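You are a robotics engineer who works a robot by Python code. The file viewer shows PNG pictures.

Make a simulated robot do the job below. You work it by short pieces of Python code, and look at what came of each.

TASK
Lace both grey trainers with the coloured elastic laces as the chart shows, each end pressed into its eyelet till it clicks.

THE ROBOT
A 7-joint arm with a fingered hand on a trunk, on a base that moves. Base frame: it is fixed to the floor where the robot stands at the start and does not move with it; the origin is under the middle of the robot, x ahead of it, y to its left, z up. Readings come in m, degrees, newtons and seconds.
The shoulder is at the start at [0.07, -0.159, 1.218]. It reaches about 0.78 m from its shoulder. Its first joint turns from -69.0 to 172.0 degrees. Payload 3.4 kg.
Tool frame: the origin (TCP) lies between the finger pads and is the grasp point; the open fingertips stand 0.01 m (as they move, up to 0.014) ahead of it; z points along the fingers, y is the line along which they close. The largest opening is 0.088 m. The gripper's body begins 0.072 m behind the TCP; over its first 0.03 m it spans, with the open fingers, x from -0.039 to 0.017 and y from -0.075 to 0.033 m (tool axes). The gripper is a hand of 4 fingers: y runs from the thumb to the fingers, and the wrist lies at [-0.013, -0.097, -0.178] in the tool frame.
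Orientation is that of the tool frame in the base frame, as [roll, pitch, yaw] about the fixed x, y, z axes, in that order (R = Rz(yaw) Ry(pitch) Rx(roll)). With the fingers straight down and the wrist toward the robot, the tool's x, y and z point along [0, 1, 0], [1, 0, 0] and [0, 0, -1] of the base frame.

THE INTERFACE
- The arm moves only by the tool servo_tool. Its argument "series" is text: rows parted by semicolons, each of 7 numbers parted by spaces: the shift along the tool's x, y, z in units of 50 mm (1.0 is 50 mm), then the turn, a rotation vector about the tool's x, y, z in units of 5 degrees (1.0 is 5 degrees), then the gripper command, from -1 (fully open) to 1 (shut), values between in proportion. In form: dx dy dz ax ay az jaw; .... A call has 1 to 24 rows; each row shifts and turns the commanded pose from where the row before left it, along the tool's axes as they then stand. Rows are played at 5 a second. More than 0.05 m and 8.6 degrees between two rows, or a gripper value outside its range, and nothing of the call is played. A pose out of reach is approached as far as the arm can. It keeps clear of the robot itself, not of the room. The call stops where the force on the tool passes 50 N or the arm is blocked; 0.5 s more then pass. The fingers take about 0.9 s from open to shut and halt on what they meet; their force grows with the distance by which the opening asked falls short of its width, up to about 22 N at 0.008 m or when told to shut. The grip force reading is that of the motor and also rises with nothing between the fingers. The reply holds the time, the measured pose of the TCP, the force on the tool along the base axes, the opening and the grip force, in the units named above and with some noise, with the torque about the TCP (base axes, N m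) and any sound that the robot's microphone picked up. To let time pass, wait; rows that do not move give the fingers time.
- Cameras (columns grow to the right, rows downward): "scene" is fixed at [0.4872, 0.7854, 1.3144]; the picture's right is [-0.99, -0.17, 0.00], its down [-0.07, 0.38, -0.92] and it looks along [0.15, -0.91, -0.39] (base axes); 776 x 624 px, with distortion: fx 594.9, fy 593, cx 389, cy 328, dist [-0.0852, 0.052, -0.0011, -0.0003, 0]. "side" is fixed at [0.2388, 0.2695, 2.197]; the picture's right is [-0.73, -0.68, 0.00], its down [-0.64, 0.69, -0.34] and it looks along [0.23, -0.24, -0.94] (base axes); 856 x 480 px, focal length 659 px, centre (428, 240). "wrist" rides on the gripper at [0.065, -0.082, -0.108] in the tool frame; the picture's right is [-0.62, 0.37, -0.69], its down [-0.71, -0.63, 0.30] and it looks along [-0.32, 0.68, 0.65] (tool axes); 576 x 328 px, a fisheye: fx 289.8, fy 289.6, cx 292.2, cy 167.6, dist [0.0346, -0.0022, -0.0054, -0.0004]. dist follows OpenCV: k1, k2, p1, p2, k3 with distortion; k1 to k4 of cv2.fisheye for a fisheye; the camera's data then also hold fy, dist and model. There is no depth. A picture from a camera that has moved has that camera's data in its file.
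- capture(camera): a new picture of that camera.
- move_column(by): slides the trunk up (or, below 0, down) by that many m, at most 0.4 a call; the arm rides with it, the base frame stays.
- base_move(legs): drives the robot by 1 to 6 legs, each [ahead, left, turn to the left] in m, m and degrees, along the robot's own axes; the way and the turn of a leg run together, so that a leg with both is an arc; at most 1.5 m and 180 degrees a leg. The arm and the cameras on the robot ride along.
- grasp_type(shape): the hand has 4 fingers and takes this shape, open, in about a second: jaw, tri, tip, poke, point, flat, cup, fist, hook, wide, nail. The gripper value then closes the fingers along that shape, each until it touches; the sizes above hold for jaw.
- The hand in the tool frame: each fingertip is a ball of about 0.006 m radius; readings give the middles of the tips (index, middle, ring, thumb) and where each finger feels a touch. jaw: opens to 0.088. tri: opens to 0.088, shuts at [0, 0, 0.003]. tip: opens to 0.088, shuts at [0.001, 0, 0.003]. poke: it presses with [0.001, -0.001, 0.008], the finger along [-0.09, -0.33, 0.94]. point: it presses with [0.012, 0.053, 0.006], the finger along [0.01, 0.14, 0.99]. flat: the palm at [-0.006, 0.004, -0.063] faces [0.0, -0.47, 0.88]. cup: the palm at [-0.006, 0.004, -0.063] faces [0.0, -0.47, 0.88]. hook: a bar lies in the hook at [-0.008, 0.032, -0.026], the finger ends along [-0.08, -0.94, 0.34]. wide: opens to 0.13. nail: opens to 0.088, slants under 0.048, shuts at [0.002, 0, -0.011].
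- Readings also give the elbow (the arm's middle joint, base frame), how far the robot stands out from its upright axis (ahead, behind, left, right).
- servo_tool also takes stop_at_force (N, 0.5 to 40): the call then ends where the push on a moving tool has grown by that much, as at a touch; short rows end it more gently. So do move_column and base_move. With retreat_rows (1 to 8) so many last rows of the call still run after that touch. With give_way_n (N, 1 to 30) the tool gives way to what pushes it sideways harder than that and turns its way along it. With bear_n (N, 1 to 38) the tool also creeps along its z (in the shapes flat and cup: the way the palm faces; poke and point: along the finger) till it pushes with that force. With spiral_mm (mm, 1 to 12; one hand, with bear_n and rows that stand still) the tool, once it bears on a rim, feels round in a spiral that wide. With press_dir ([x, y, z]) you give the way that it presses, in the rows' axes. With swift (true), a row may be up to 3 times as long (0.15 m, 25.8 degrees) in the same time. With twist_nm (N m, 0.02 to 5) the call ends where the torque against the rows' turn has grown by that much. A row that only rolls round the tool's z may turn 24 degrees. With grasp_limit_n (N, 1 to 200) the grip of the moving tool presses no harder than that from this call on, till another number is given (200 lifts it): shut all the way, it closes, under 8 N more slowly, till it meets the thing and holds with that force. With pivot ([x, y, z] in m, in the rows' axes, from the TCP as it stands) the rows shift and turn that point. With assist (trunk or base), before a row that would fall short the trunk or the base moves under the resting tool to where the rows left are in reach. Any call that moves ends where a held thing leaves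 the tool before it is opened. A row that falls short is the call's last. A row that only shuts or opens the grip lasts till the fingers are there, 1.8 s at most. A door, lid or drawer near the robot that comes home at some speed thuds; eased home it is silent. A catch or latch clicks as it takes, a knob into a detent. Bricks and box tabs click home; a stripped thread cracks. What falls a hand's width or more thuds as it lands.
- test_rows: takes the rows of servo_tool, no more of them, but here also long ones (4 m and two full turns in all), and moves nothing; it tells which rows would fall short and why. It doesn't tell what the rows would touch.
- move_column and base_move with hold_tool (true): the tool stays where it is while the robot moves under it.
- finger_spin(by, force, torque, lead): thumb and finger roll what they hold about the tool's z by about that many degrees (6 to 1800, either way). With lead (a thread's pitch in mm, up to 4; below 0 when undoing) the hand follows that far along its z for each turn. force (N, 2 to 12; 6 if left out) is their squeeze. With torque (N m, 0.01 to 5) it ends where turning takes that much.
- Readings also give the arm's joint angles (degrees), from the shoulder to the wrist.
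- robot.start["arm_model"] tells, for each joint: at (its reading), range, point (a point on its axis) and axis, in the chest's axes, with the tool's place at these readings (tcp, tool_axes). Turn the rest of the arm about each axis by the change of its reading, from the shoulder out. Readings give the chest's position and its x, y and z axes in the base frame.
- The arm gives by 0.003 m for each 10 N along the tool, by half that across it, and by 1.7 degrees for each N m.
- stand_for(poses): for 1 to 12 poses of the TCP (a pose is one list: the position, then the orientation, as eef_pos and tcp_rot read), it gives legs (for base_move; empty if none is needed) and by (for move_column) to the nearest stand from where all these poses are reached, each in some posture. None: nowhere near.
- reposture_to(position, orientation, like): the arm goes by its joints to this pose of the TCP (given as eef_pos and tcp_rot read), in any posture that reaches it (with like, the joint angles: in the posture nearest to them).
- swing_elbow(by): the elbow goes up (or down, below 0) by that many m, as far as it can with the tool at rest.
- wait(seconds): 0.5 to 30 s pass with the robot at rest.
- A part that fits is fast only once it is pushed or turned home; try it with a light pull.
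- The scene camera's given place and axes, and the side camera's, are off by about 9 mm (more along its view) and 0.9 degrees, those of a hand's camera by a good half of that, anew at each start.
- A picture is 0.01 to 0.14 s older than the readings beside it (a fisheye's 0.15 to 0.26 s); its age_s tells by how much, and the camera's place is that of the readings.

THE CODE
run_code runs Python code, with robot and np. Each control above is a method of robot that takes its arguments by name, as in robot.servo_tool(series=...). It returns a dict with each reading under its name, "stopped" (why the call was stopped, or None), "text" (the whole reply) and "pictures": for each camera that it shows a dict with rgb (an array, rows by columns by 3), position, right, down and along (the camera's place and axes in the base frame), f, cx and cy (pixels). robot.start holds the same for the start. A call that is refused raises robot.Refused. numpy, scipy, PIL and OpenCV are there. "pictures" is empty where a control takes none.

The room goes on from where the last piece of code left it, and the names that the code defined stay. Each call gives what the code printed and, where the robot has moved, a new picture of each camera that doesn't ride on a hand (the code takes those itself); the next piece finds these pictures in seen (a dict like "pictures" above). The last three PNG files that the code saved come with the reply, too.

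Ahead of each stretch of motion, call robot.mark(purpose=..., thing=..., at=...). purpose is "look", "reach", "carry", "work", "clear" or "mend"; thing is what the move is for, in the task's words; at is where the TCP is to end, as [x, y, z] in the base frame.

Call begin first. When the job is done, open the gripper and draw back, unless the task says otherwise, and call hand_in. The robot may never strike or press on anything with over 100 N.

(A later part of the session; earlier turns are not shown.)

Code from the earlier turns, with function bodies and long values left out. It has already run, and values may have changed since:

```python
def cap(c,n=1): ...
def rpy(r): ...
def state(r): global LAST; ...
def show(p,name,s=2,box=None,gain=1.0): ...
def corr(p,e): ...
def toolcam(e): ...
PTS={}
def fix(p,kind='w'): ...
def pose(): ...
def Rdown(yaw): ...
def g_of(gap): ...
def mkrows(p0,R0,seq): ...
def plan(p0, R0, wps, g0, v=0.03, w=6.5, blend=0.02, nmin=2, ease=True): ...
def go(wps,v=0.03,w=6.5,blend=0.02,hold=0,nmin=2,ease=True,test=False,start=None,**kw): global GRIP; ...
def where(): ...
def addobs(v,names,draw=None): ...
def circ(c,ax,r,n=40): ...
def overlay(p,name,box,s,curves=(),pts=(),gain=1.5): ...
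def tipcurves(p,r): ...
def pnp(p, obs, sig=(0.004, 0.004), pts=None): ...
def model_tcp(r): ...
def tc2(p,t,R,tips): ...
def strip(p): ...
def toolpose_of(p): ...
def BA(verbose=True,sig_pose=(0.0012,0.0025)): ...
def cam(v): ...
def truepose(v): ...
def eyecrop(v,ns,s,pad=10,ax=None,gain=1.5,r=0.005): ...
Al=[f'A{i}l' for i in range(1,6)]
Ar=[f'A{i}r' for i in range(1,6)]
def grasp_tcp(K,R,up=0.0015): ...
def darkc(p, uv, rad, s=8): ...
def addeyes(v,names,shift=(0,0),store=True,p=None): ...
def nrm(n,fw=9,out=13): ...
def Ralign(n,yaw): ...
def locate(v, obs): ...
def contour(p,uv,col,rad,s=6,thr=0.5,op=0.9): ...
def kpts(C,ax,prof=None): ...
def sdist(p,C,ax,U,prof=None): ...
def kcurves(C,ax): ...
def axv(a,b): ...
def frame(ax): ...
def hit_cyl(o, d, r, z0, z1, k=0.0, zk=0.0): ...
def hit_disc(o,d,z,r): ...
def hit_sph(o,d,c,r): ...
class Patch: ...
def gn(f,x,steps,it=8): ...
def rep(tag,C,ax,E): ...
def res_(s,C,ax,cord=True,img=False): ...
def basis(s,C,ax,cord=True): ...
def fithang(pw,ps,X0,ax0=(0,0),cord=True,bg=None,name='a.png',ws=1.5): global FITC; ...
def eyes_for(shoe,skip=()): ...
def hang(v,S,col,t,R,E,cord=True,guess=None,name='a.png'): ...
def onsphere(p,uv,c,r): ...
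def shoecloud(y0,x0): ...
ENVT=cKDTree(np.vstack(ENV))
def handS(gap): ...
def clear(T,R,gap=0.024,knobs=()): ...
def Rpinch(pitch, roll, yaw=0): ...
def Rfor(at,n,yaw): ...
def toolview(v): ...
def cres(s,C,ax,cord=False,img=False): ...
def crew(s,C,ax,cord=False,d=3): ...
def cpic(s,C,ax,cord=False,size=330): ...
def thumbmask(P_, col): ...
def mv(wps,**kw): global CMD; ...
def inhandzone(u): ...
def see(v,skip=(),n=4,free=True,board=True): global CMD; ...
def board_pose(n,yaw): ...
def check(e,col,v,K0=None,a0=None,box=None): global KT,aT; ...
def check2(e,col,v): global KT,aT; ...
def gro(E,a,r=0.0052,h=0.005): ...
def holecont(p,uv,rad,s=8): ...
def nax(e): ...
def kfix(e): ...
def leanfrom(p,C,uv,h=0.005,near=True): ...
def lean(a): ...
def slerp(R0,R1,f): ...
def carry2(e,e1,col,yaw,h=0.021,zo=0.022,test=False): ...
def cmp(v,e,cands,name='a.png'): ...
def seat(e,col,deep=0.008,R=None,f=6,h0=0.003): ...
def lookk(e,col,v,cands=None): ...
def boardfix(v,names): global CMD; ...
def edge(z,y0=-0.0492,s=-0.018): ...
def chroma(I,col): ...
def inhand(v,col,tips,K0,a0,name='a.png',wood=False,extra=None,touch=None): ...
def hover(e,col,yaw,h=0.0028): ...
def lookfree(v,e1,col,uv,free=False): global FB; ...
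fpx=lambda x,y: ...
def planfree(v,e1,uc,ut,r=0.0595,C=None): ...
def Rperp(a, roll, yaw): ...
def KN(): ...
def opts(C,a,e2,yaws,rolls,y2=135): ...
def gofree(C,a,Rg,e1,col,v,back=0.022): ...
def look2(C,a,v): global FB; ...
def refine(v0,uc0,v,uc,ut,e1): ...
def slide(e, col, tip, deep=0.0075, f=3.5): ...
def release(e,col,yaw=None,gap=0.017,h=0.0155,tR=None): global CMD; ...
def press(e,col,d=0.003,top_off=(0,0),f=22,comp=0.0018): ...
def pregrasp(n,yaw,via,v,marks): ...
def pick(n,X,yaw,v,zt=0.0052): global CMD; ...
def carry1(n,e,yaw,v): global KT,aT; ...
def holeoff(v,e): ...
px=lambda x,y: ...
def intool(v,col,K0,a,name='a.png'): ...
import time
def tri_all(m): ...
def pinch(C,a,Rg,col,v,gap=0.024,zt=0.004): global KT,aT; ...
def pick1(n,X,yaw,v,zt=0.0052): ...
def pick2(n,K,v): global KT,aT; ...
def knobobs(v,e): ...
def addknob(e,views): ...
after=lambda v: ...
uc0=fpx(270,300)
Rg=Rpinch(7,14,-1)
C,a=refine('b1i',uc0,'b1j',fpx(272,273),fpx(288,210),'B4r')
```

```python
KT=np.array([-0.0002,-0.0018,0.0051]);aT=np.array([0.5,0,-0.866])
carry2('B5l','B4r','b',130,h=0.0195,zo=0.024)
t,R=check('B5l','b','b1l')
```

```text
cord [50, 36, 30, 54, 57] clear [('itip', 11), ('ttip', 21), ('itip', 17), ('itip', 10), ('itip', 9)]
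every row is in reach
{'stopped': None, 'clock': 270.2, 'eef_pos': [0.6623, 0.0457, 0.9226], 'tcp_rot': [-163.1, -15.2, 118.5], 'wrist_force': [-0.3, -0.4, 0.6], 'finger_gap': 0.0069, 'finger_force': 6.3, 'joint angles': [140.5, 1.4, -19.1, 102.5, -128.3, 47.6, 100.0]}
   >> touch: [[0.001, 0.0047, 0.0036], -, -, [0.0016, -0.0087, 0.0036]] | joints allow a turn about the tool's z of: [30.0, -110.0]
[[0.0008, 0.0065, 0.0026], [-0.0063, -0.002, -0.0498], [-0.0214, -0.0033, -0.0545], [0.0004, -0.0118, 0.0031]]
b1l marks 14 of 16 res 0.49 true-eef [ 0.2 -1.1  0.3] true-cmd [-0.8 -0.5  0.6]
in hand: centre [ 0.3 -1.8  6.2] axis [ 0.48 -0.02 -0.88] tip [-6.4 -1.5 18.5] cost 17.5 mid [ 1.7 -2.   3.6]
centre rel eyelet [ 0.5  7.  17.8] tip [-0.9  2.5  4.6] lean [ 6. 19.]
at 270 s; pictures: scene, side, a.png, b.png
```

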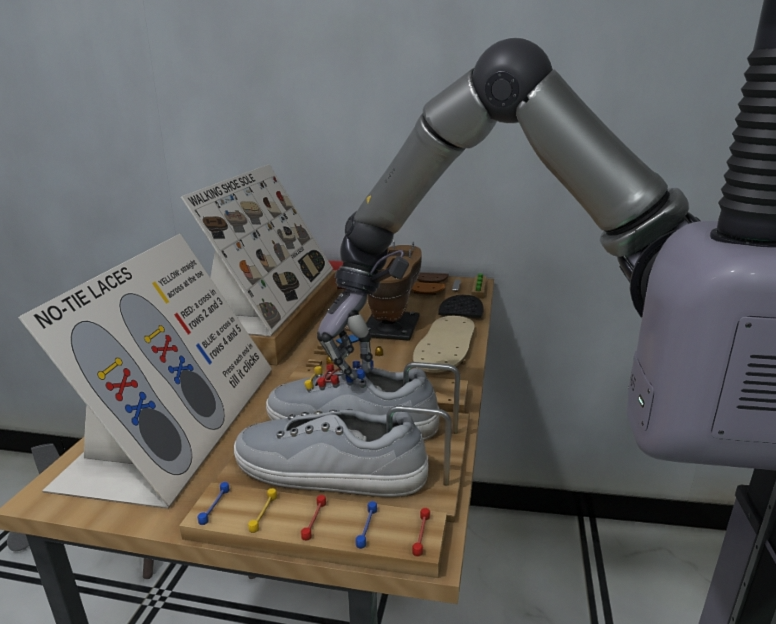

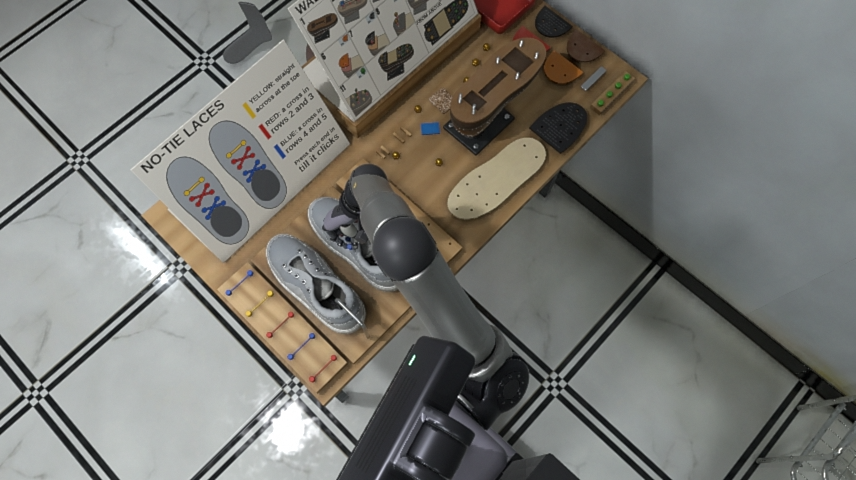

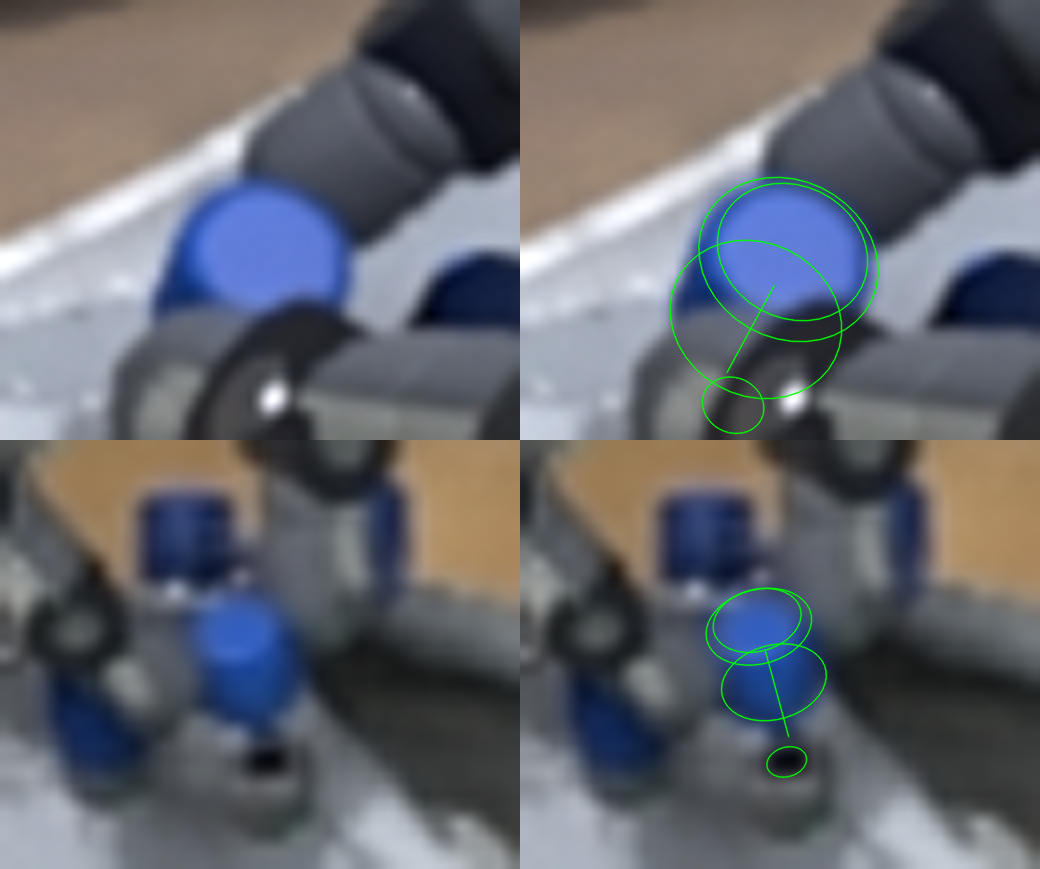

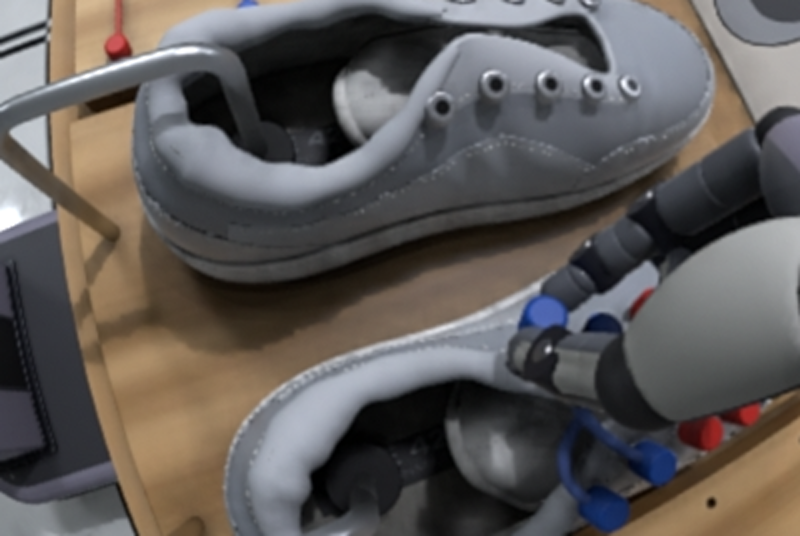

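```python
slide('B5l','b',(-0.4,2.3,4.6),deep=0.0075,f=3)
t,R=check2('B5l','b','b1m')
```

```text
{'stopped': "stopped in row 6: the force on the tool changed by as much as was asked; the commanded pose now lies on the row's line, as far along as the tool got", 'clock': 272.2, 'eef_pos': [0.6638, 0.0407, 0.9147], 'tcp_rot': [-163.0, -15.3, 118.3], 'wrist_force': [0.5, -0.8, 0.2], 'finger_gap': 0.0068, 'finger_force': 6.0, 'joint angles': [139.1, 2.3, -19.3, 101.9, -127.9, 47.1, 98.8]}
   >> touch: [[0.0013, 0.0045, 0.0039], -, -, [0.0008, -0.0086, 0.0034]] | joints allow a turn about the tool's z of: [30.0, -110.0] | stopped in row 6: the force on the tool changed by as much as was asked; the commanded pose now lies on the row's line, as far along as the tool got
tip by reading [ 1.1 -2.7 -3.3] [[0.0008, 0.0065, 0.0026], [-0.0063, -0.002, -0.0498], [-0.0214, -0.0033, -0.0545], [0.0004, -0.0118, 0.0031]]
b1m marks 12 of 14 res 0.31 true-eef [-0.9  0.3 -0.8] true-cmd [-0.9  0.3 -0.8]
in hand: centre [ 0.6 -1.8  6.5] axis [ 0.49 -0.05 -0.87] tip [-6.2 -1.1 18.7] cost 19.3 mid [ 1.3 -2.1  3.6]
centre rel eyelet [0.6 3.7 8.7] along 9.5 tip [-0.3 -0.7 -4.6] lean [ 4. 18.]
at 272 s; pictures: scene, side, a.png, b.png
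```

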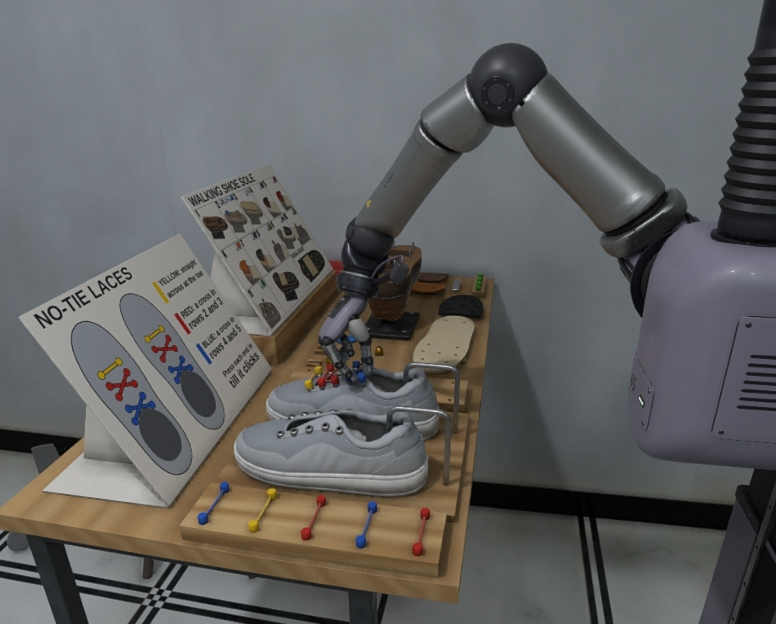

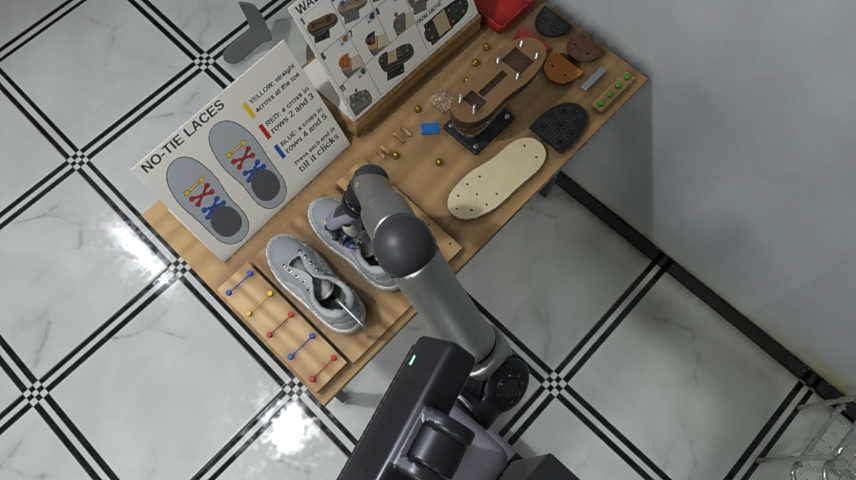

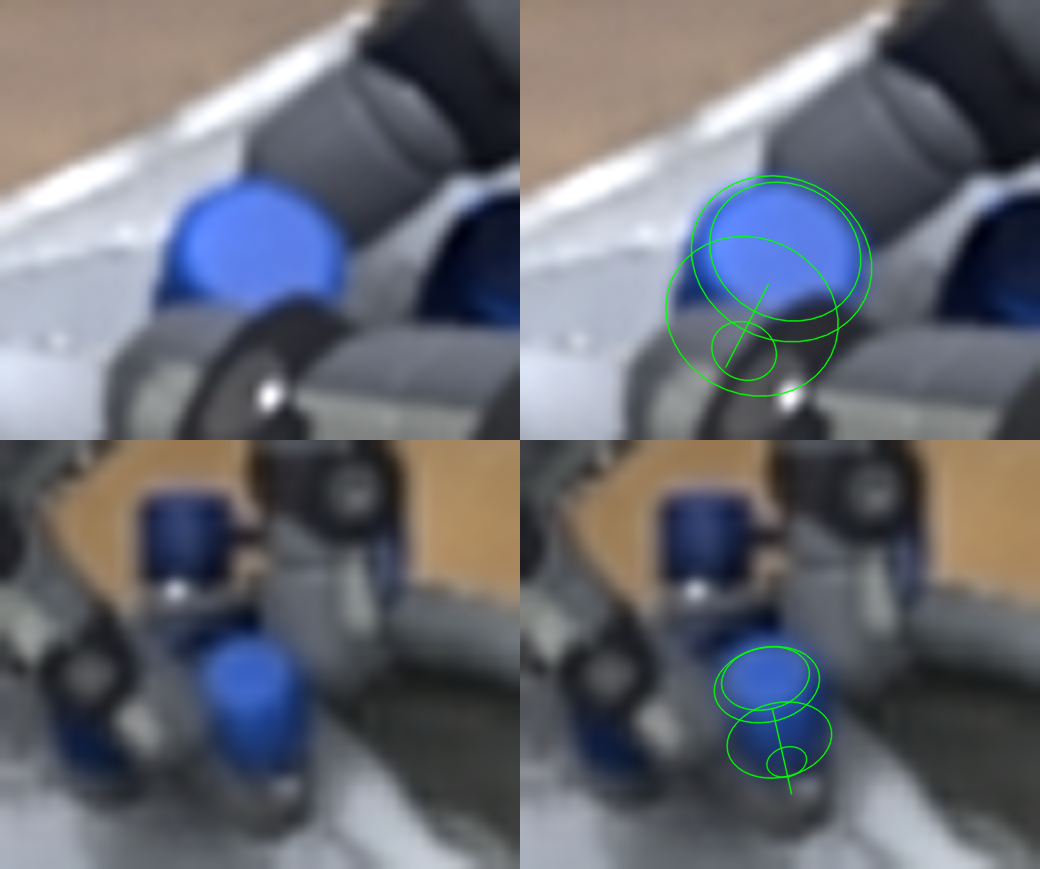

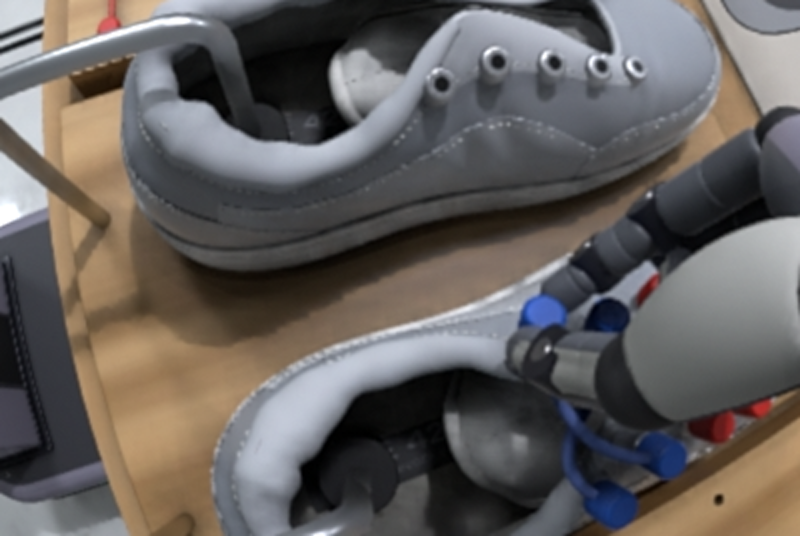

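```python
release('B5l','b',130,tR=(t,R))
lookk('B5l','b','b1n')
```

```text
{'stopped': None, 'clock': 273.6, 'eef_pos': [0.6639, 0.0408, 0.9146], 'tcp_rot': [-163.0, -15.3, 118.3], 'wrist_force': [-0.7, 0.3, 0.7], 'finger_gap': 0.016, 'finger_force': 0.2, 'joint angles': [139.1, 2.3, -19.3, 101.9, -127.8, 47.1, 98.8]}
   >> joints allow a turn about the tool's z of: [30.0, -110.0]
{'stopped': None, 'clock': 275.8, 'eef_pos': [0.6603, 0.0484, 0.9259], 'tcp_rot': [-161.9, 12.0, 131.8], 'wrist_force': [-0.3, -0.2, -0.7], 'finger_gap': 0.0096, 'finger_force': 0.0, 'joint angles': [150.5, -7.3, -11.0, 117.6, -123.5, 20.7, 80.9]}
   >> joints allow a turn about the tool's z of: [80.0, -130.0]
{'stopped': None, 'clock': 277.0, 'eef_pos': [0.6607, 0.0484, 0.9263], 'tcp_rot': [-161.8, 12.4, 131.9], 'wrist_force': [-0.4, 0.2, 0.6], 'finger_gap': 0.0, 'finger_force': 5.7, 'joint angles': [150.5, -7.8, -11.0, 117.6, -123.5, 20.6, 81.1]}
   >> mean force: [-0.16, -0.09, -0.01] | joints allow a turn about the tool's z of: [80.0, -130.0]
[[0.0021, 0.0022, 0.003], [-0.0065, -0.0027, -0.044], [-0.0213, -0.0061, -0.0494], [0.0008, -0.0051, 0.002]]
b1n marks 11 of 12 res 0.44 true-eef [0.2 0.9 0.4] true-cmd [-0.9  1.4 -0.5]
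at 277 s; pictures: scene, side, b.png, a.png
```

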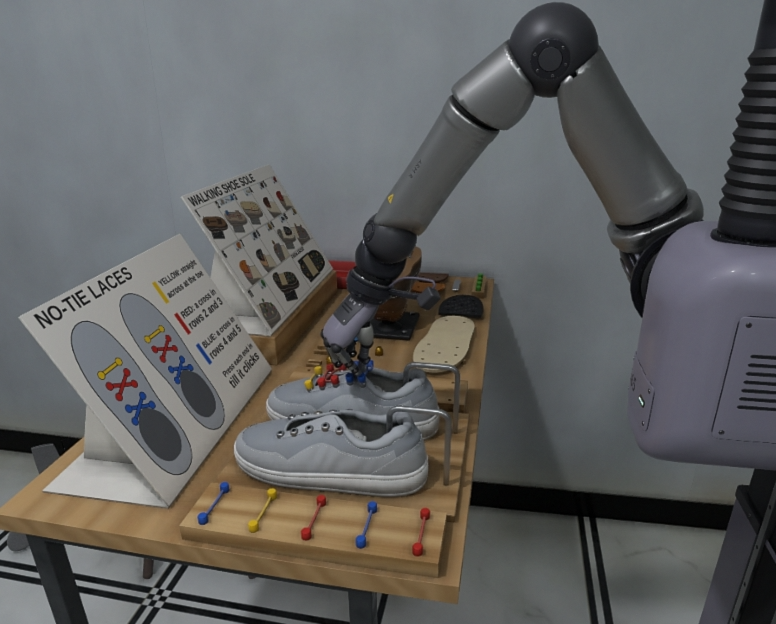

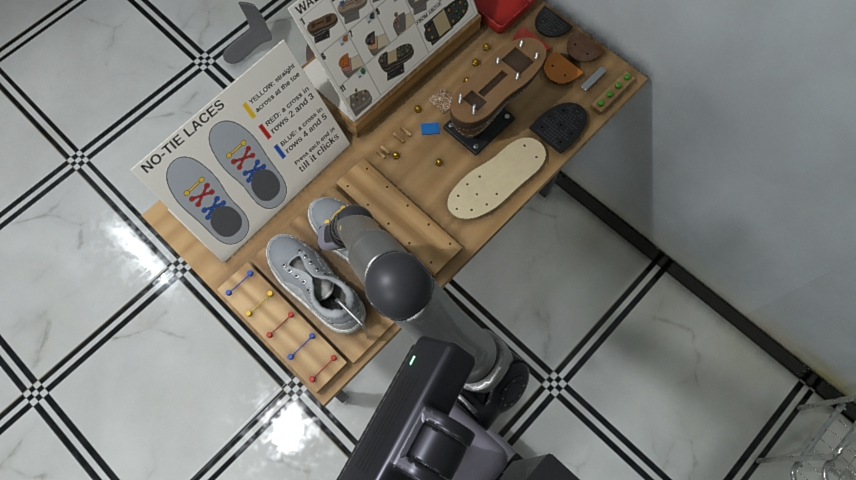

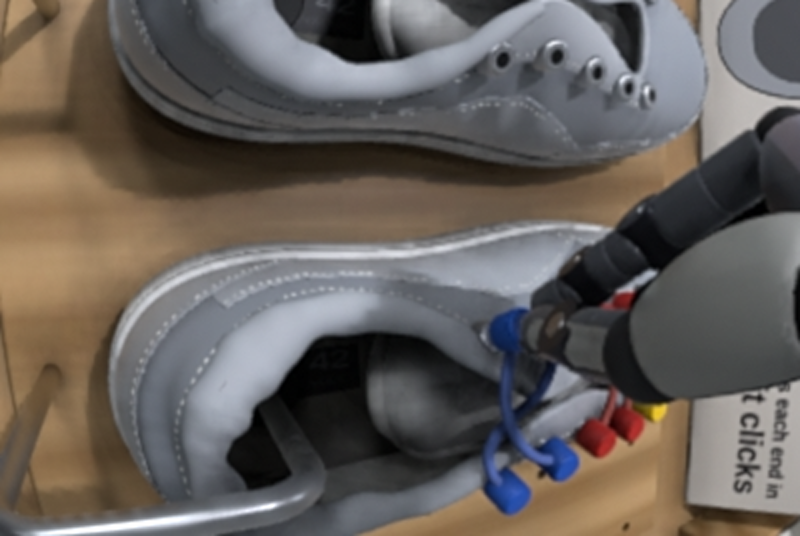

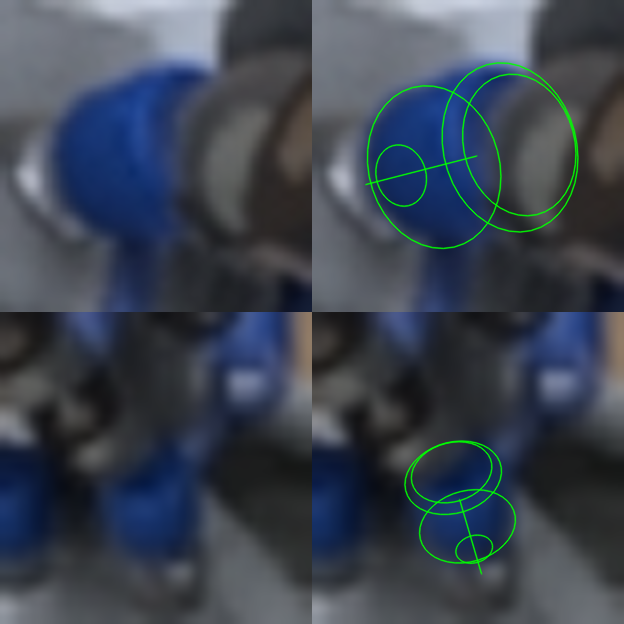

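```python
r=press('B5l','b',top_off=(-0.4,0.2),d=0.003,comp=0.0022)
S=cap('scene',8);show(S,'a.png',6,(285,345,395,405),gain=1.2)
```

```text
{'stopped': None, 'clock': 278.8, 'eef_pos': [0.6612, 0.0421, 0.9181], 'tcp_rot': [-162.2, 12.7, 131.8], 'wrist_force': [3.2, 4.4, 12.2], 'finger_gap': 0.0, 'finger_force': 5.0, 'joint angles': [149.1, -3.6, -10.0, 117.6, -124.6, 16.9, 79.3]}
   >> touch: [-, -, -, [-0.0012, -0.0022, 0.0065]] | joints allow a turn about the tool's z of: [210.0, -130.0] | heard: snap
TCP above eyelet 18.9 [[0.0002, 0.0036, 0.0031], [-0.0067, -0.0026, -0.0475], [-0.0209, -0.004, -0.0538], [-0.0012, -0.0039, 0.002]]
at 279 s; pictures: scene, side, a.png
```

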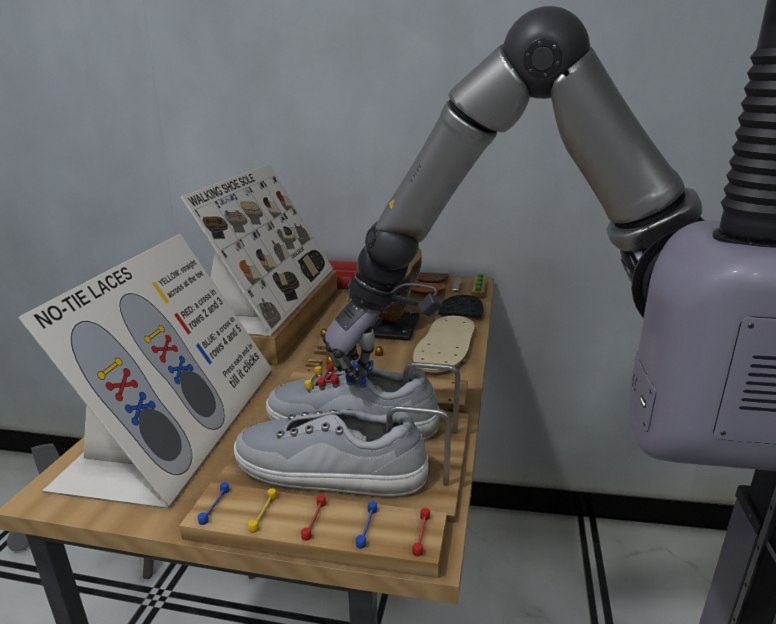

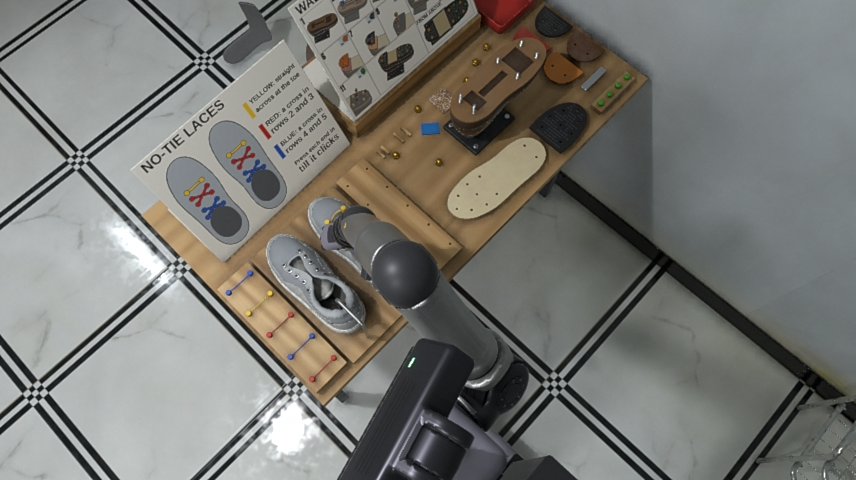

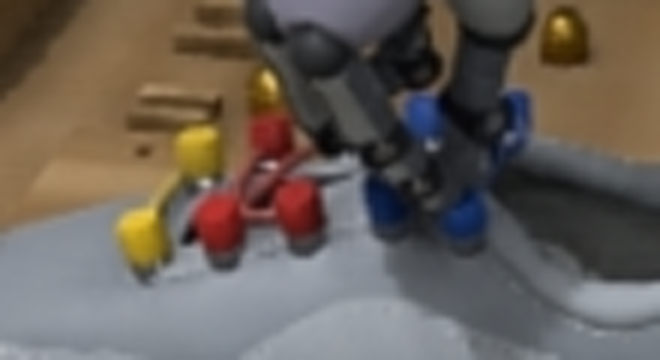

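```python
def hangpt(e):
    K=kfix(e);so=-1 if e[2]=='r' else 1
    for th in np.radians(np.arange(15,70,0.5)):
        X=K+0.0605*np.array([-0.03,so*np.sin(th),-np.cos(th)])
        if ENVT.query(X)[0]>=0.0085 and so*(X[1]-K[1])>0.02 and ENVT.query(X+[0,so*0.002,0])[0]>ENVT.query(X)[0]: return X
for e in ('B3r','B2r','B5r','B4r'): print(e,hangpt(e).round(4))
allk=lambda es:KN()+[kfix(e) for e in es]
for e in Ar:
    C=hangpt(e);print(e,C.round(4))
    for roll in (0,6,12):
        best=None
        for yw in range(-15,16,3):
            c=clear(C-Rpinch(5,roll,yw)@[0.0003,-0.001,0.004],Rpinch(5,roll,yw),0.023,allk(Ar));m=min(c.values())
            if best is None or m>best[0]: best=(m,yw,{k:v for k,v in c.items() if v<12})
        print('   roll',roll,best)
for e in Al:
    C=hangpt(e);print(e,C.round(4))
    for roll in (-12,-20,-28):
        best=None
        for yw in range(-15,16,3):
            c=clear(C-Rpinch(5,roll,yw)@[0.0003,-0.001,0.004],Rpinch(5,roll,yw),0.023,allk(Al));m=min(c.values())
            if best is None or m>best[0]: best=(m,yw,{k:v for k,v in c.items() if v<12})
        print('   roll',roll,best)
```

```text
B3r [ 0.698  -0.0413  0.8476]
B2r [ 0.7187 -0.0441  0.8427]
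B5r [ 0.6555 -0.0357  0.8489]
B4r [ 0.6756 -0.0376  0.8517]
A1r [0.7418 0.0834 0.8362]
   roll 0 (4, 3, {'itip': 5, 'idip': 4, 'ttip': 4, 'tip': 4, 'tmcp': 10, 'ringk': 9})
   roll 6 (4, 3, {'itip': 5, 'idip': 6, 'ttip': 4, 'tip': 6, 'ring': 8, 'ringk': 4, 'palm': 9})
   roll 12 (2, 12, {'itip': 2, 'idip': 3, 'ttip': 7, 'tip': 8, 'tmcp': 5, 'tbase': 6, 'ring': 3, 'ringk': 2, 'palm': 2, 'palm2': 11})
A2r [0.7217 0.084  0.842 ]
   roll 0 (3, -3, {'itip': 4, 'idip': 4, 'ttip': 4, 'tip': 4, 'tmcp': 9, 'ringk': 3})
   roll 6 (1, 3, {'itip': 2, 'idip': 3, 'ttip': 6, 'tip': 8, 'ring': 8, 'ringk': 1, 'palm': 11})
   roll 12 (0, 9, {'itip': 0, 'idip': 2, 'ttip': 8, 'tip': 11, 'tmcp': 9, 'tbase': 9, 'ring': 2, 'ringk': 1, 'palm': 3})
A3r [0.7011 0.0864 0.8469]
   roll 0 (3, -9, {'itip': 4, 'idip': 5, 'ttip': 3, 'tip': 3, 'tmcp': 6, 'tbase': 7, 'ringk': 3})
   roll 6 (1, 0, {'itip': 2, 'idip': 3, 'ttip': 6, 'tip': 8, 'ring': 10, 'ringk': 1})
   roll 12 (-1, 6, {'itip': 0, 'idip': 1, 'ttip': 8, 'tbase': 9, 'ring': 4, 'ringk': -1, 'palm': 4})
A4r [0.6787 0.0903 0.8507]
   roll 0 (2, -6, {'itip': 2, 'idip': 2, 'ipip': 8, 'ttip': 3, 'tip': 3, 'tmcp': 9, 'ringk': 7})
   roll 6 (2, -6, {'itip': 3, 'idip': 3, 'ttip': 3, 'tip': 4, 'ringk': 2})
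   roll 12 (0, 3, {'itip': 0, 'idip': 1, 'ipip': 11, 'ttip': 5, 'tip': 9, 'ring': 8, 'ringk': 0, 'palm': 8})
A5r [0.6586 0.0918 0.8484]
   roll 0 (2, -9, {'itip': 4, 'idip': 3, 'ipip': 6, 'ttip': 2, 'tip': 2, 'tmcp': 7, 'ringk': 5})
   roll 6 (2, -3, {'itip': 3, 'idip': 2, 'ipip': 7, 'ttip': 4, 'tip': 6, 'ringk': 2})
   roll 12 (-1, 6, {'itip': 0, 'idip': 0, 'ipip': 6, 'ttip': 7, 'tip': 11, 'ring': 9, 'ringk': -1})
A1l [0.7421 0.1969 0.8376]
   roll -12 (4, -6, {'itip': 4, 'idip': 10, 'ttip': 4, 'tip': 7, 'ringk': 4})
   roll -20 (4, -6, {'itip': 4, 'idip': 11, 'ttip': 4, 'tip': 9, 'ringk': 9})
   roll -28 (4, -6, {'itip': 4, 'ttip': 4, 'tip': 11})
A2l [0.7224 0.1969 0.8427]
   roll -12 (2, 6, {'itip': 5, 'ttip': 2, 'tip': 5, 'ring': 11, 'ringk': 2})
   roll -20 (3, 0, {'itip': 3, 'idip': 11, 'ttip': 4, 'tip': 9, 'ringk': 8})
   roll -28 (3, 0, {'itip': 3, 'ttip': 4, 'tip': 11})
A3l [0.7017 0.1954 0.848 ]
   roll -12 (1, 12, {'itip': 6, 'ttip': 1, 'tip': 3, 'ring': 9, 'ringk': 1})
   roll -20 (3, 3, {'itip': 3, 'idip': 11, 'ttip': 4, 'tip': 9, 'ringk': 6})
   roll -28 (3, 3, {'itip': 3, 'ttip': 4, 'tip': 11})
A4l [0.6793 0.1922 0.8515]
   roll -12 (-1, 12, {'itip': 4, 'idip': 11, 'ttip': 0, 'tip': 2, 'ring': 4, 'ringk': -1})
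   roll -20 (2, 3, {'itip': 2, 'idip': 9, 'ttip': 3, 'tip': 8, 'ring': 11, 'ringk': 3})
   roll -28 (2, 3, {'itip': 2, 'idip': 10, 'ttip': 3, 'tip': 10, 'ringk': 11})
A5l [0.66   0.1916 0.849 ]
   roll -12 (-1, 15, {'itip': 7, 'ttip': 0, 'tip': 1, 'tmcp': 11, 'ring': 1, 'midk': 10, 'ringk': -1})
   roll -20 (2, 6, {'itip': 4, 'idip': 11, 'ttip': 2, 'tip': 7, 'ring': 10, 'ringk': 2})
   roll -28 (3, 3, {'itip': 3, 'idip': 11, 'ttip': 3, 'tip': 10, 'ringk': 9})
at 279 s; pictures: none, as the robot has not moved
```

```python
for tilt in (38,48):
  at=np.array([-np.sin(np.radians(tilt)),0,-np.cos(np.radians(tilt))])
  for e,fill in [('A1r',['A1l']),('A3r',['A1l','A1r','A2l']),('A2r',['A1l','A1r','A2l','A3r','A3l']),('A5r',Al[:4]+Ar[:3]),('A4r',Al+Ar[:3]+['A5r'])]:
    out=[]
    for y2 in (40,55,70,90,120,140):
        R2=Rfor(at,nax(e),y2);T2=PTS[e]+nax(e)*0.0097-R2@[0,0,0.0045]
        out.append((y2,{k:v for k,v in clear(T2,R2,0.016,allk(fill)).items() if v<(20 if k in('cam','palm','palm2','cuff','wrist') else 4)}))
    print(tilt,e,out)
```

```text
38 A1r [(40, {'ttip': 2}), (55, {'ttip': 1}), (70, {'ttip': 1}), (90, {'ttip': 2}), (120, {}), (140, {'cam': 13})]
38 A3r [(40, {'ttip': -1}), (55, {'ttip': -2}), (70, {'ttip': -2}), (90, {'ttip': -1}), (120, {'ttip': 1}), (140, {'ttip': 3})]
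38 A2r [(40, {'ttip': 1}), (55, {'itip': 1, 'ttip': -2}), (70, {'itip': 0, 'ttip': -4}), (90, {'itip': -1, 'ttip': -5, 'tip': 2}), (120, {'itip': 3, 'ttip': -1, 'tip': 0}), (140, {'tip': 3, 'cam': 19})]
38 A5r [(40, {}), (55, {'itip': 3}), (70, {'itip': 1}), (90, {'itip': 0}), (120, {'itip': -2}), (140, {'itip': -2})]
38 A4r [(40, {'itip': 3, 'ttip': -2}), (55, {'itip': 1, 'ttip': -2}), (70, {'itip': 0, 'ttip': -2}), (90, {'itip': 0, 'ttip': -4}), (120, {'itip': 2, 'ttip': -4, 'tip': 3}), (140, {'itip': 2, 'ttip': -1, 'tip': 2})]
48 A1r [(40, {'ttip': 2}), (55, {'ttip': 1}), (70, {'ttip': 1}), (90, {'ttip': 2}), (120, {'cam': 18}), (140, {'cam': -9})]
48 A3r [(40, {'ttip': -2}), (55, {'ttip': -2}), (70, {'ttip': -2}), (90, {'ttip': -1}), (120, {'ttip': 1}), (140, {'ttip': 3, 'cam': 3})]
48 A2r [(40, {'ttip': 1}), (55, {'itip': 1, 'ttip': -2}), (70, {'itip': -1, 'ttip': -4}), (90, {'itip': -1, 'ttip': -5, 'tip': 1}), (120, {'itip': 3, 'ttip': -1, 'tip': -2}), (140, {'ttip': 3, 'tip': 1, 'cam': -4})]
48 A5r [(40, {}), (55, {'itip': 2}), (70, {'itip': 1}), (90, {'itip': 0}), (120, {'itip': -2}), (140, {'itip': -2, 'cam': 16})]
48 A4r [(40, {'itip': 3, 'idip': 3, 'ttip': -2}), (55, {'itip': 1, 'idip': 3, 'ttip': -3}), (70, {'itip': 0, 'ttip': -2}), (90, {'itip': 0, 'ttip': -4}), (120, {'itip': 2, 'ttip': -4, 'tip': 2}), (140, {'itip': 2, 'ttip': -1, 'tip': 0, 'cam': 7})]
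at 279 s; pictures: none, as the robot has not moved
```

```python
def seqA(n,e1,e2,yb=60,y1=45,y2=45,tilt=44):
    at=np.array([-np.sin(np.radians(tilt)),0,-np.cos(np.radians(tilt))]);Tb,Rb=board_pose(n,yb);C=hangpt(e1);Rg=Rpinch(5,-25,0)
    R1=Ralign(nax(e1),y1);R2=Rfor(at,nax(e2),y2);R3=Ralign(nax(e2),y2)
    return [(Tb+[0,0,0.1],Rb),(Tb,Rb),(Tb+[0,-0.04,0.09],Rb),(PTS[e1]+nax(e1)*0.014,R1),(C+[0,0.01,0.05],Rg),(C,Rg),(C+[0,0.005,0.06],Rg),(PTS[e2]+nax(e2)*0.014,R2),(PTS[e2]+nax(e2)*0.02,R3)]
JOBS=[('L10','A1l','A1r'),('L20','A2l','A3r'),('L40','A3l','A2r'),('L30','A4l','A5r'),('L00','A5l','A4r')]
def emu(poses,d):
    p0=np.array(LAST['eef_pos']);R0=rpy(LAST['tcp_rot'])
    return robot.test_rows(series=mkrows(p0,R0,[(T-d,R,1.0) for T,R in poses]))['text']
for dy in (0.13,0.2,0.27,0.34):
    print('dy',dy)
    for j in JOBS:
        tx=emu(seqA(*j),np.array([0,dy,0]));print('  ',j,tx.split('\nfingertips')[0][:230].replace('\n',' | '))
```

```text
dy 0.13
   ('L10', 'A1l', 'A1r') would fall short: row 1, 2, 3, 4, 5 (row 1: the arm would meet the robot's body; short by 0.055 m and 29.0 degrees; another posture of the arm reaches the last pose; with assist the robot looks for a place from which the rows are 
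   ('L20', 'A2l', 'A3r') every row is in reach
   ('L40', 'A3l', 'A2r') would fall short: row 1, 2, 3 (row 1: joint 4 at its end (1 is at the shoulder); short by 0.049 m and 21.0 degrees; another posture of the arm reaches the last pose; with assist the robot looks for a place from which the rows are 
   ('L30', 'A4l', 'A5r') every row is in reach
   ('L00', 'A5l', 'A4r') would fall short: row 1, 2, 3, 4, 5 (row 1: the arm would meet the robot's body; short by 0.08 m and 32.0 degrees; another posture of the arm reaches the last pose; with assist the robot looks for a place from which the rows are i
dy 0.2
   ('L10', 'A1l', 'A1r') would fall short: row 1, 2 (row 1: the arm would meet the robot's body; short by 0.019 m and 16.0 degrees; another posture of the arm reaches the last pose; with assist the robot looks for a place from which the rows are in reach)
   ('L20', 'A2l', 'A3r') every row is in reach
   ('L40', 'A3l', 'A2r') would fall short: row 1, 2, 3, 4 (row 1: joint 4 at its end (1 is at the shoulder); short by 0.044 m and 24.0 degrees; another posture of the arm reaches the last pose; with assist the robot looks for a place from which the rows a
   ('L30', 'A4l', 'A5r') every row is in reach
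   ('L00', 'A5l', 'A4r') would fall short: row 1, 2, 3, 4, 5, 8 (row 1: the arm would meet the robot's body; short by 0.044 m and 21.0 degrees; another posture of the arm reaches the last pose; with assist the robot looks for a place from which the rows a
dy 0.27
   ('L10', 'A1l', 'A1r') would fall short: row 8, 9 (row 8: the arm would meet the robot's body; short by 0.053 m and 30.0 degrees; another posture of the arm reaches the last pose; with assist the robot looks for a place from which the rows are in reach)
   ('L20', 'A2l', 'A3r') every row is in reach
   ('L40', 'A3l', 'A2r') would fall short: row 1, 2, 3 (row 1: joint 4 at its end (1 is at the shoulder); short by 0.04 m and 23.0 degrees; another posture of the arm reaches the last pose; with assist the robot looks for a place from which the rows are i
   ('L30', 'A4l', 'A5r') every row is in reach
   ('L00', 'A5l', 'A4r') would fall short: row 4, 5 (row 4: the arm would meet the robot's body; short by 0.089 m and 14.0 degrees; another posture of the arm reaches the last pose; with assist the robot looks for a place from which the rows are in reach)
dy 0.34
   ('L10', 'A1l', 'A1r') every row is in reach
   ('L20', 'A2l', 'A3r') every row is in reach
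   ('L40', 'A3l', 'A2r') would fall short: row 1, 2, 3 (row 1: joint 1, 4 at its end (1 is at the shoulder); short by 0.032 m and 15.0 degrees; another posture of the arm reaches the last pose; with assist the robot looks for a place from which the rows a
   ('L30', 'A4l', 'A5r') every row is in reach
   ('L00', 'A5l', 'A4r') every row is in reach
at 279 s; pictures: scene, side
```

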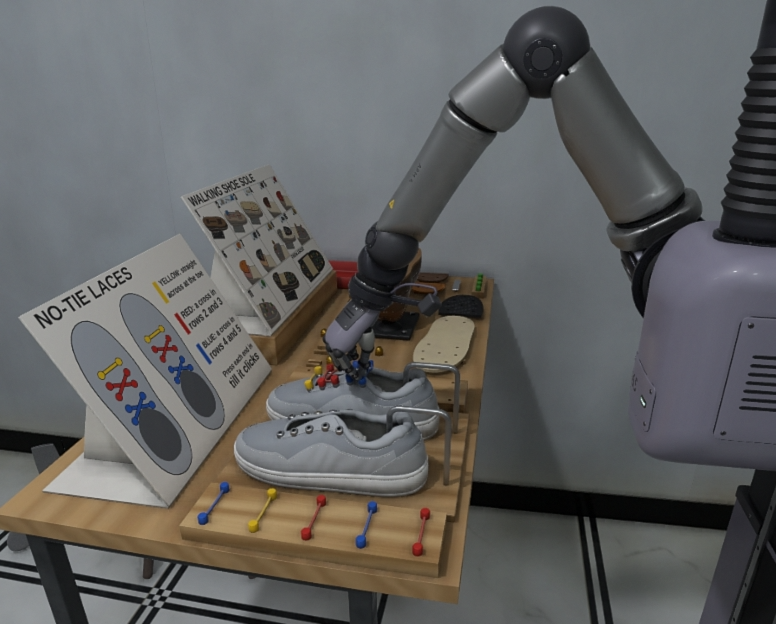

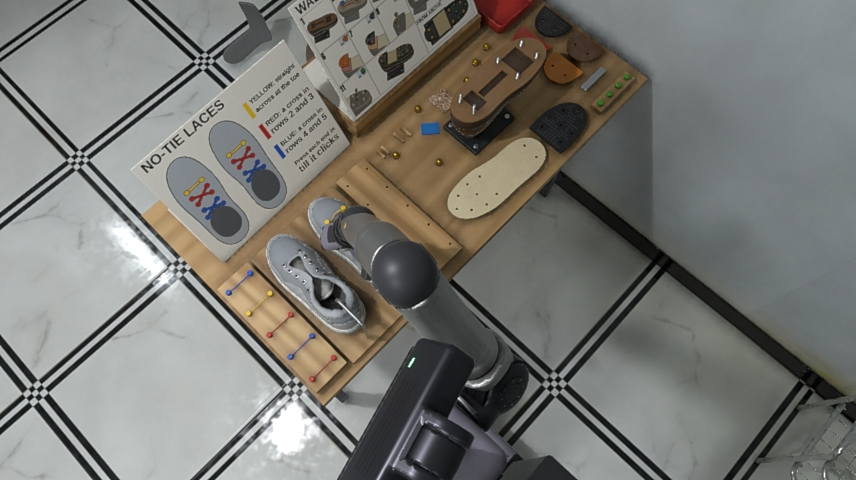

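```python
am=robot.start['arm_model'];print(type(am));print(am)
print(LAST['text'])
```

```text
<class 'dict'>
{'at': [146.52, -6.84, -73.34, 91.33, -109.64, 76.12, 100.71], 'range': [[-66.0, 170.0], [-23.0, 147.0], [-147.0, 147.0], [2.0, 144.0], [-164.0, 164.0], [-115.0, 115.0], [-172.0, 172.0]], 'point': [[0.0695, -0.0906, 0.0004], [0.0695, -0.1573, 0.0005], [0.1154, -0.1472, 0.07], [0.2312, -0.1509, 0.2304], [0.2741, -0.2373, 0.2465], [0.3316, -0.4268, 0.2304], [0.3647, -0.4269, 0.1865]], 'axis': [[0.0, -1.0, 0.0012], [0.8343, -0.0007, -0.5512], [0.5473, 0.1202, 0.8283], [0.7805, 0.2839, -0.557], [0.2893, -0.9538, -0.0808], [0.7843, 0.1878, 0.5913], [0.6022, -0.0013, -0.7983]], 'slides': [False, False, False, False, False, False, False], 'tcp': [0.4286, -0.4145, 0.0526], 'tool_axes': [[-0.0008, 1.0, -0.0022], [1.0, 0.0008, 0.0005], [0.0005, -0.0022, -1.0]]}
clock: 278.8
eef_pos: [0.6612, 0.0421, 0.9181]
tcp_rot: [-162.2, 12.7, 131.8]
wrist_force: [3.2, 4.4, 12.2]
wrist_torque: [-0.02, -0.01, 0.01]
finger_gap: 0.0
finger_force: 5.0
shape: tip
fingertips: [[0.0002, 0.0036, 0.0031], [-0.0067, -0.0026, -0.0475], [-0.0209, -0.004, -0.0538], [-0.0012, -0.0039, 0.002]]
touch: [-, -, -, [-0.0012, -0.0022, 0.0065]]
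joint angles: [149.1, -3.6, -10.0, 117.6, -124.6, 16.9, 79.3]
elbow: [0.4356, 0.0949, 1.3439]
joints allow a turn about the tool's z of: [210.0, -130.0]
trunk travel left (down, up): [-0.74, 0.1]
robot x, y, heading: [0.1982, 0.2431, -0.0]
stands out: [0.514, 0.254, 0.262, 0.261]
chest position: [0.1999, 0.2428, 1.118]
chest axes: [[1.0, 0.0, 0.0004], [0.0, 1.0, -0.001], [-0.0004, 0.001, 1.0]]
heard: snap
at 279 s; pictures: none, as the robot has not moved
```

```python
import re
def short(tx):
    if tx.startswith('every'): return 'ok'
    m=re.search(r'row ([\d, ]+) \(row \d+: ([^;]+);',tx);why=m.group(2);return m.group(1).replace(' ','')+(':body' if 'body' in why else ':'+why[:9].replace('joint ','j'))
t0=time.time()
for name,kw in [('mirror',dict(yb=60,y1=45,y2=45)),('same',dict(yb=120,y1=135,y2=135,tilt=40))]:
    print(name)
    for dx,dy in [(0,0.0),(0,0.07),(-0.05,0.13),(-0.05,0.2),(0,0.2),(-0.05,0.27),(0,0.27),(-0.05,0.34),(0,0.34),(-0.05,0.4)]:
        print('  ',dx,dy,[short(emu(seqA(*j,**kw),np.array([dx,dy,0]))) for j in JOBS])
print(time.time()-t0)
```

```text
mirror
   0 0.0 ['1,2,3,4,5,6,7,8,9:body', '1,2:body', 'ok', 'ok', '1,2,3,4,5,6,7,8,9:body']
   0 0.07 ['1,2,3,4,5,6,7,8,9:body', 'ok', '3:j4 a', 'ok', '1,2,3,4,5,6,7,8,9:body']
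   -0.05 0.13 ['1,2,3,4,5,6,7,8,9:body', '1,2,3,4,5:body', 'ok', 'ok', '1,2,3,4,5,6,7,8,9:body']
   -0.05 0.2 ['1,2,3,4,5,8:body', 'ok', 'ok', 'ok', '1,2,3,4,5,8:body']
   0 0.2 ['1,2:body', 'ok', '1,2,3,4:j4 a', 'ok', '1,2,3,4,5,8:body']
   -0.05 0.27 ['8,9:j7 a', '8:body', 'ok', 'ok', '1,4,5:body']
   0 0.27 ['8,9:body', 'ok', '1,2,3:j4 a', 'ok', '4,5:body']
   -0.05 0.34 ['8,9:j7 a', 'ok', 'ok', 'ok', 'ok']
   0 0.34 ['ok', 'ok', '1,2,3:j1, ', 'ok', 'ok']
   -0.05 0.4 ['8,9:j7 a', 'ok', 'ok', 'ok', 'ok']
same
   0 0.0 ['ok', 'ok', '3:j4 a', '5,6,7,8:body', '5,6,7,8:body']
   0 0.07 ['ok', 'ok', '1,2,3:j4 a', 'ok', 'ok']
   -0.05 0.13 ['ok', 'ok', 'ok', 'ok', 'ok']
   -0.05 0.2 ['ok', 'ok', 'ok', 'ok', 'ok']
   0 0.2 ['ok', 'ok', '1,2,3:j1, ', '8:j1, ', '8:j1, ']
   -0.05 0.27 ['9:the arm i', 'ok', 'ok', 'ok', 'ok']
   0 0.27 ['ok', 'ok', 'ok', 'ok', 'ok']
   -0.05 0.34 ['4,9:the arm i', '9:the arm i', '9:the arm i', '9:the arm i', '9:the arm i']
   0 0.34 ['9:the arm i', 'ok', '9:the arm i', 'ok', 'ok']
   -0.05 0.4 ['4,5,9:the arm i', '4,9:the arm i', '9:the arm i', '9:the arm i', '2,3,9:the arm i']
47.096428871154785
at 279 s; pictures: scene, side
```

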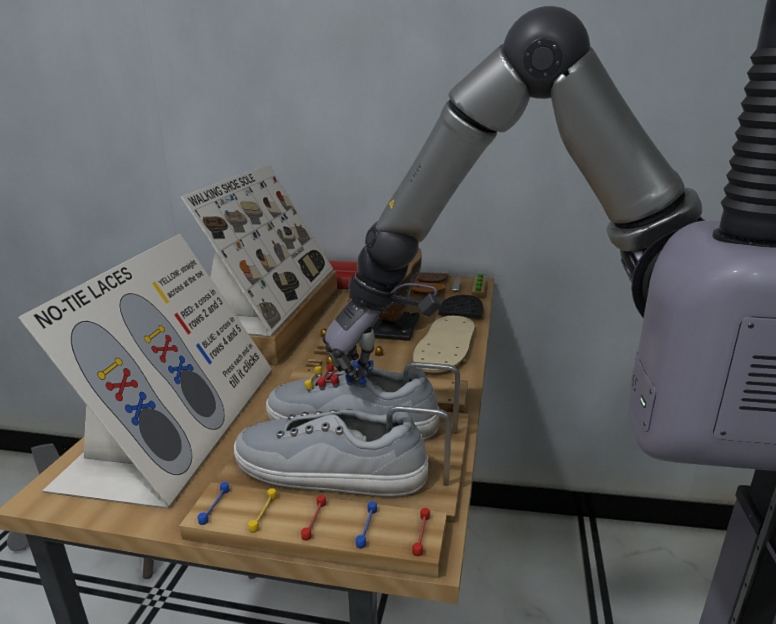

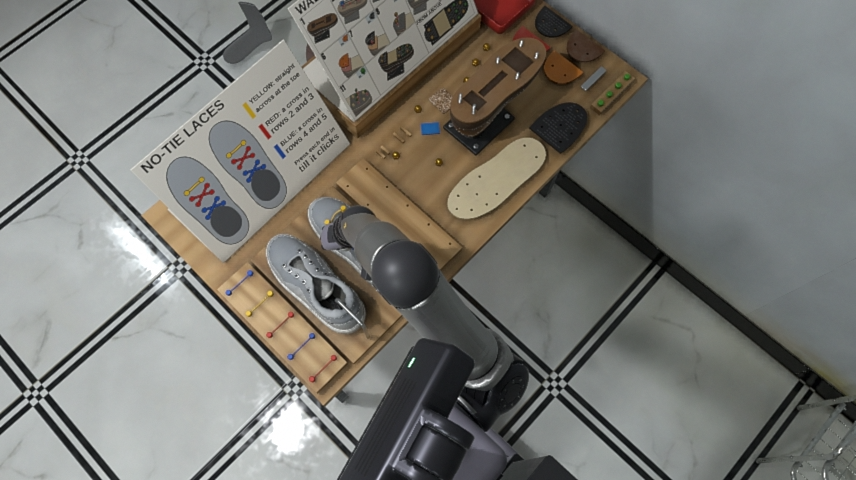

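```python
def seqA(n,e1,e2,yb=120,y1=135,y2=135,tilt=40,pitch=5,roll=-22):
    at=np.array([-np.sin(np.radians(tilt)),0,-np.cos(np.radians(tilt))]);Tb,Rb=board_pose(n,yb);C=hangpt(e1);Rg=Rpinch(pitch,roll,0)
    R1=Ralign(nax(e1),y1);R2=Rfor(at,nax(e2),y2);R3=Ralign(nax(e2),y2)
    return [(Tb+[0,0,0.1],Rb),(Tb,Rb),(Tb+[0,-0.04,0.09],Rb),(PTS[e1]+nax(e1)*0.014,R1),(C+[0,0.01,0.05],Rg),(C,Rg),(C+[0,0.005,0.06],Rg),(PTS[e2]+nax(e2)*0.014,R2),(PTS[e2]+nax(e2)*0.02,R3)]
for dx,dy in [(-0.04,0.15),(-0.04,0.19),(-0.04,0.23),(-0.06,0.17)]:
    for kw in [dict(),dict(pitch=18,roll=-26,y2=122,tilt=44),dict(pitch=-8,roll=-18,y2=140,tilt=30)]:
        print('  ',dx,dy,kw,[short(emu(seqA(*j,**kw),np.array([dx,dy,0]))) for j in JOBS])
```

```text
-0.04 0.15 {} ['ok', 'ok', 'ok', 'ok', 'ok']
   -0.04 0.15 {'pitch': 18, 'roll': -26, 'y2': 122, 'tilt': 44} ['ok', 'ok', 'ok', 'ok', 'ok']
   -0.04 0.15 {'pitch': -8, 'roll': -18, 'y2': 140, 'tilt': 30} ['5:body', '5:body', 'ok', '5:body', 'ok']
   -0.04 0.19 {} ['ok', 'ok', 'ok', 'ok', 'ok']
   -0.04 0.19 {'pitch': 18, 'roll': -26, 'y2': 122, 'tilt': 44} ['ok', 'ok', 'ok', 'ok', 'ok']
   -0.04 0.19 {'pitch': -8, 'roll': -18, 'y2': 140, 'tilt': 30} ['ok', 'ok', 'ok', 'ok', 'ok']
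   -0.04 0.23 {} ['ok', 'ok', 'ok', 'ok', 'ok']
   -0.04 0.23 {'pitch': 18, 'roll': -26, 'y2': 122, 'tilt': 44} ['ok', 'ok', 'ok', '6:j5 a', 'ok']
   -0.04 0.23 {'pitch': -8, 'roll': -18, 'y2': 140, 'tilt': 30} ['ok', 'ok', 'ok', 'ok', 'ok']
   -0.06 0.17 {} ['ok', 'ok', 'ok', 'ok', 'ok']
   -0.06 0.17 {'pitch': 18, 'roll': -26, 'y2': 122, 'tilt': 44} ['ok', 'ok', 'ok', 'ok', 'ok']
   -0.06 0.17 {'pitch': -8, 'roll': -18, 'y2': 140, 'tilt': 30} ['ok', 'ok', 'ok', 'ok', 'ok']
at 279 s; pictures: scene, side
```

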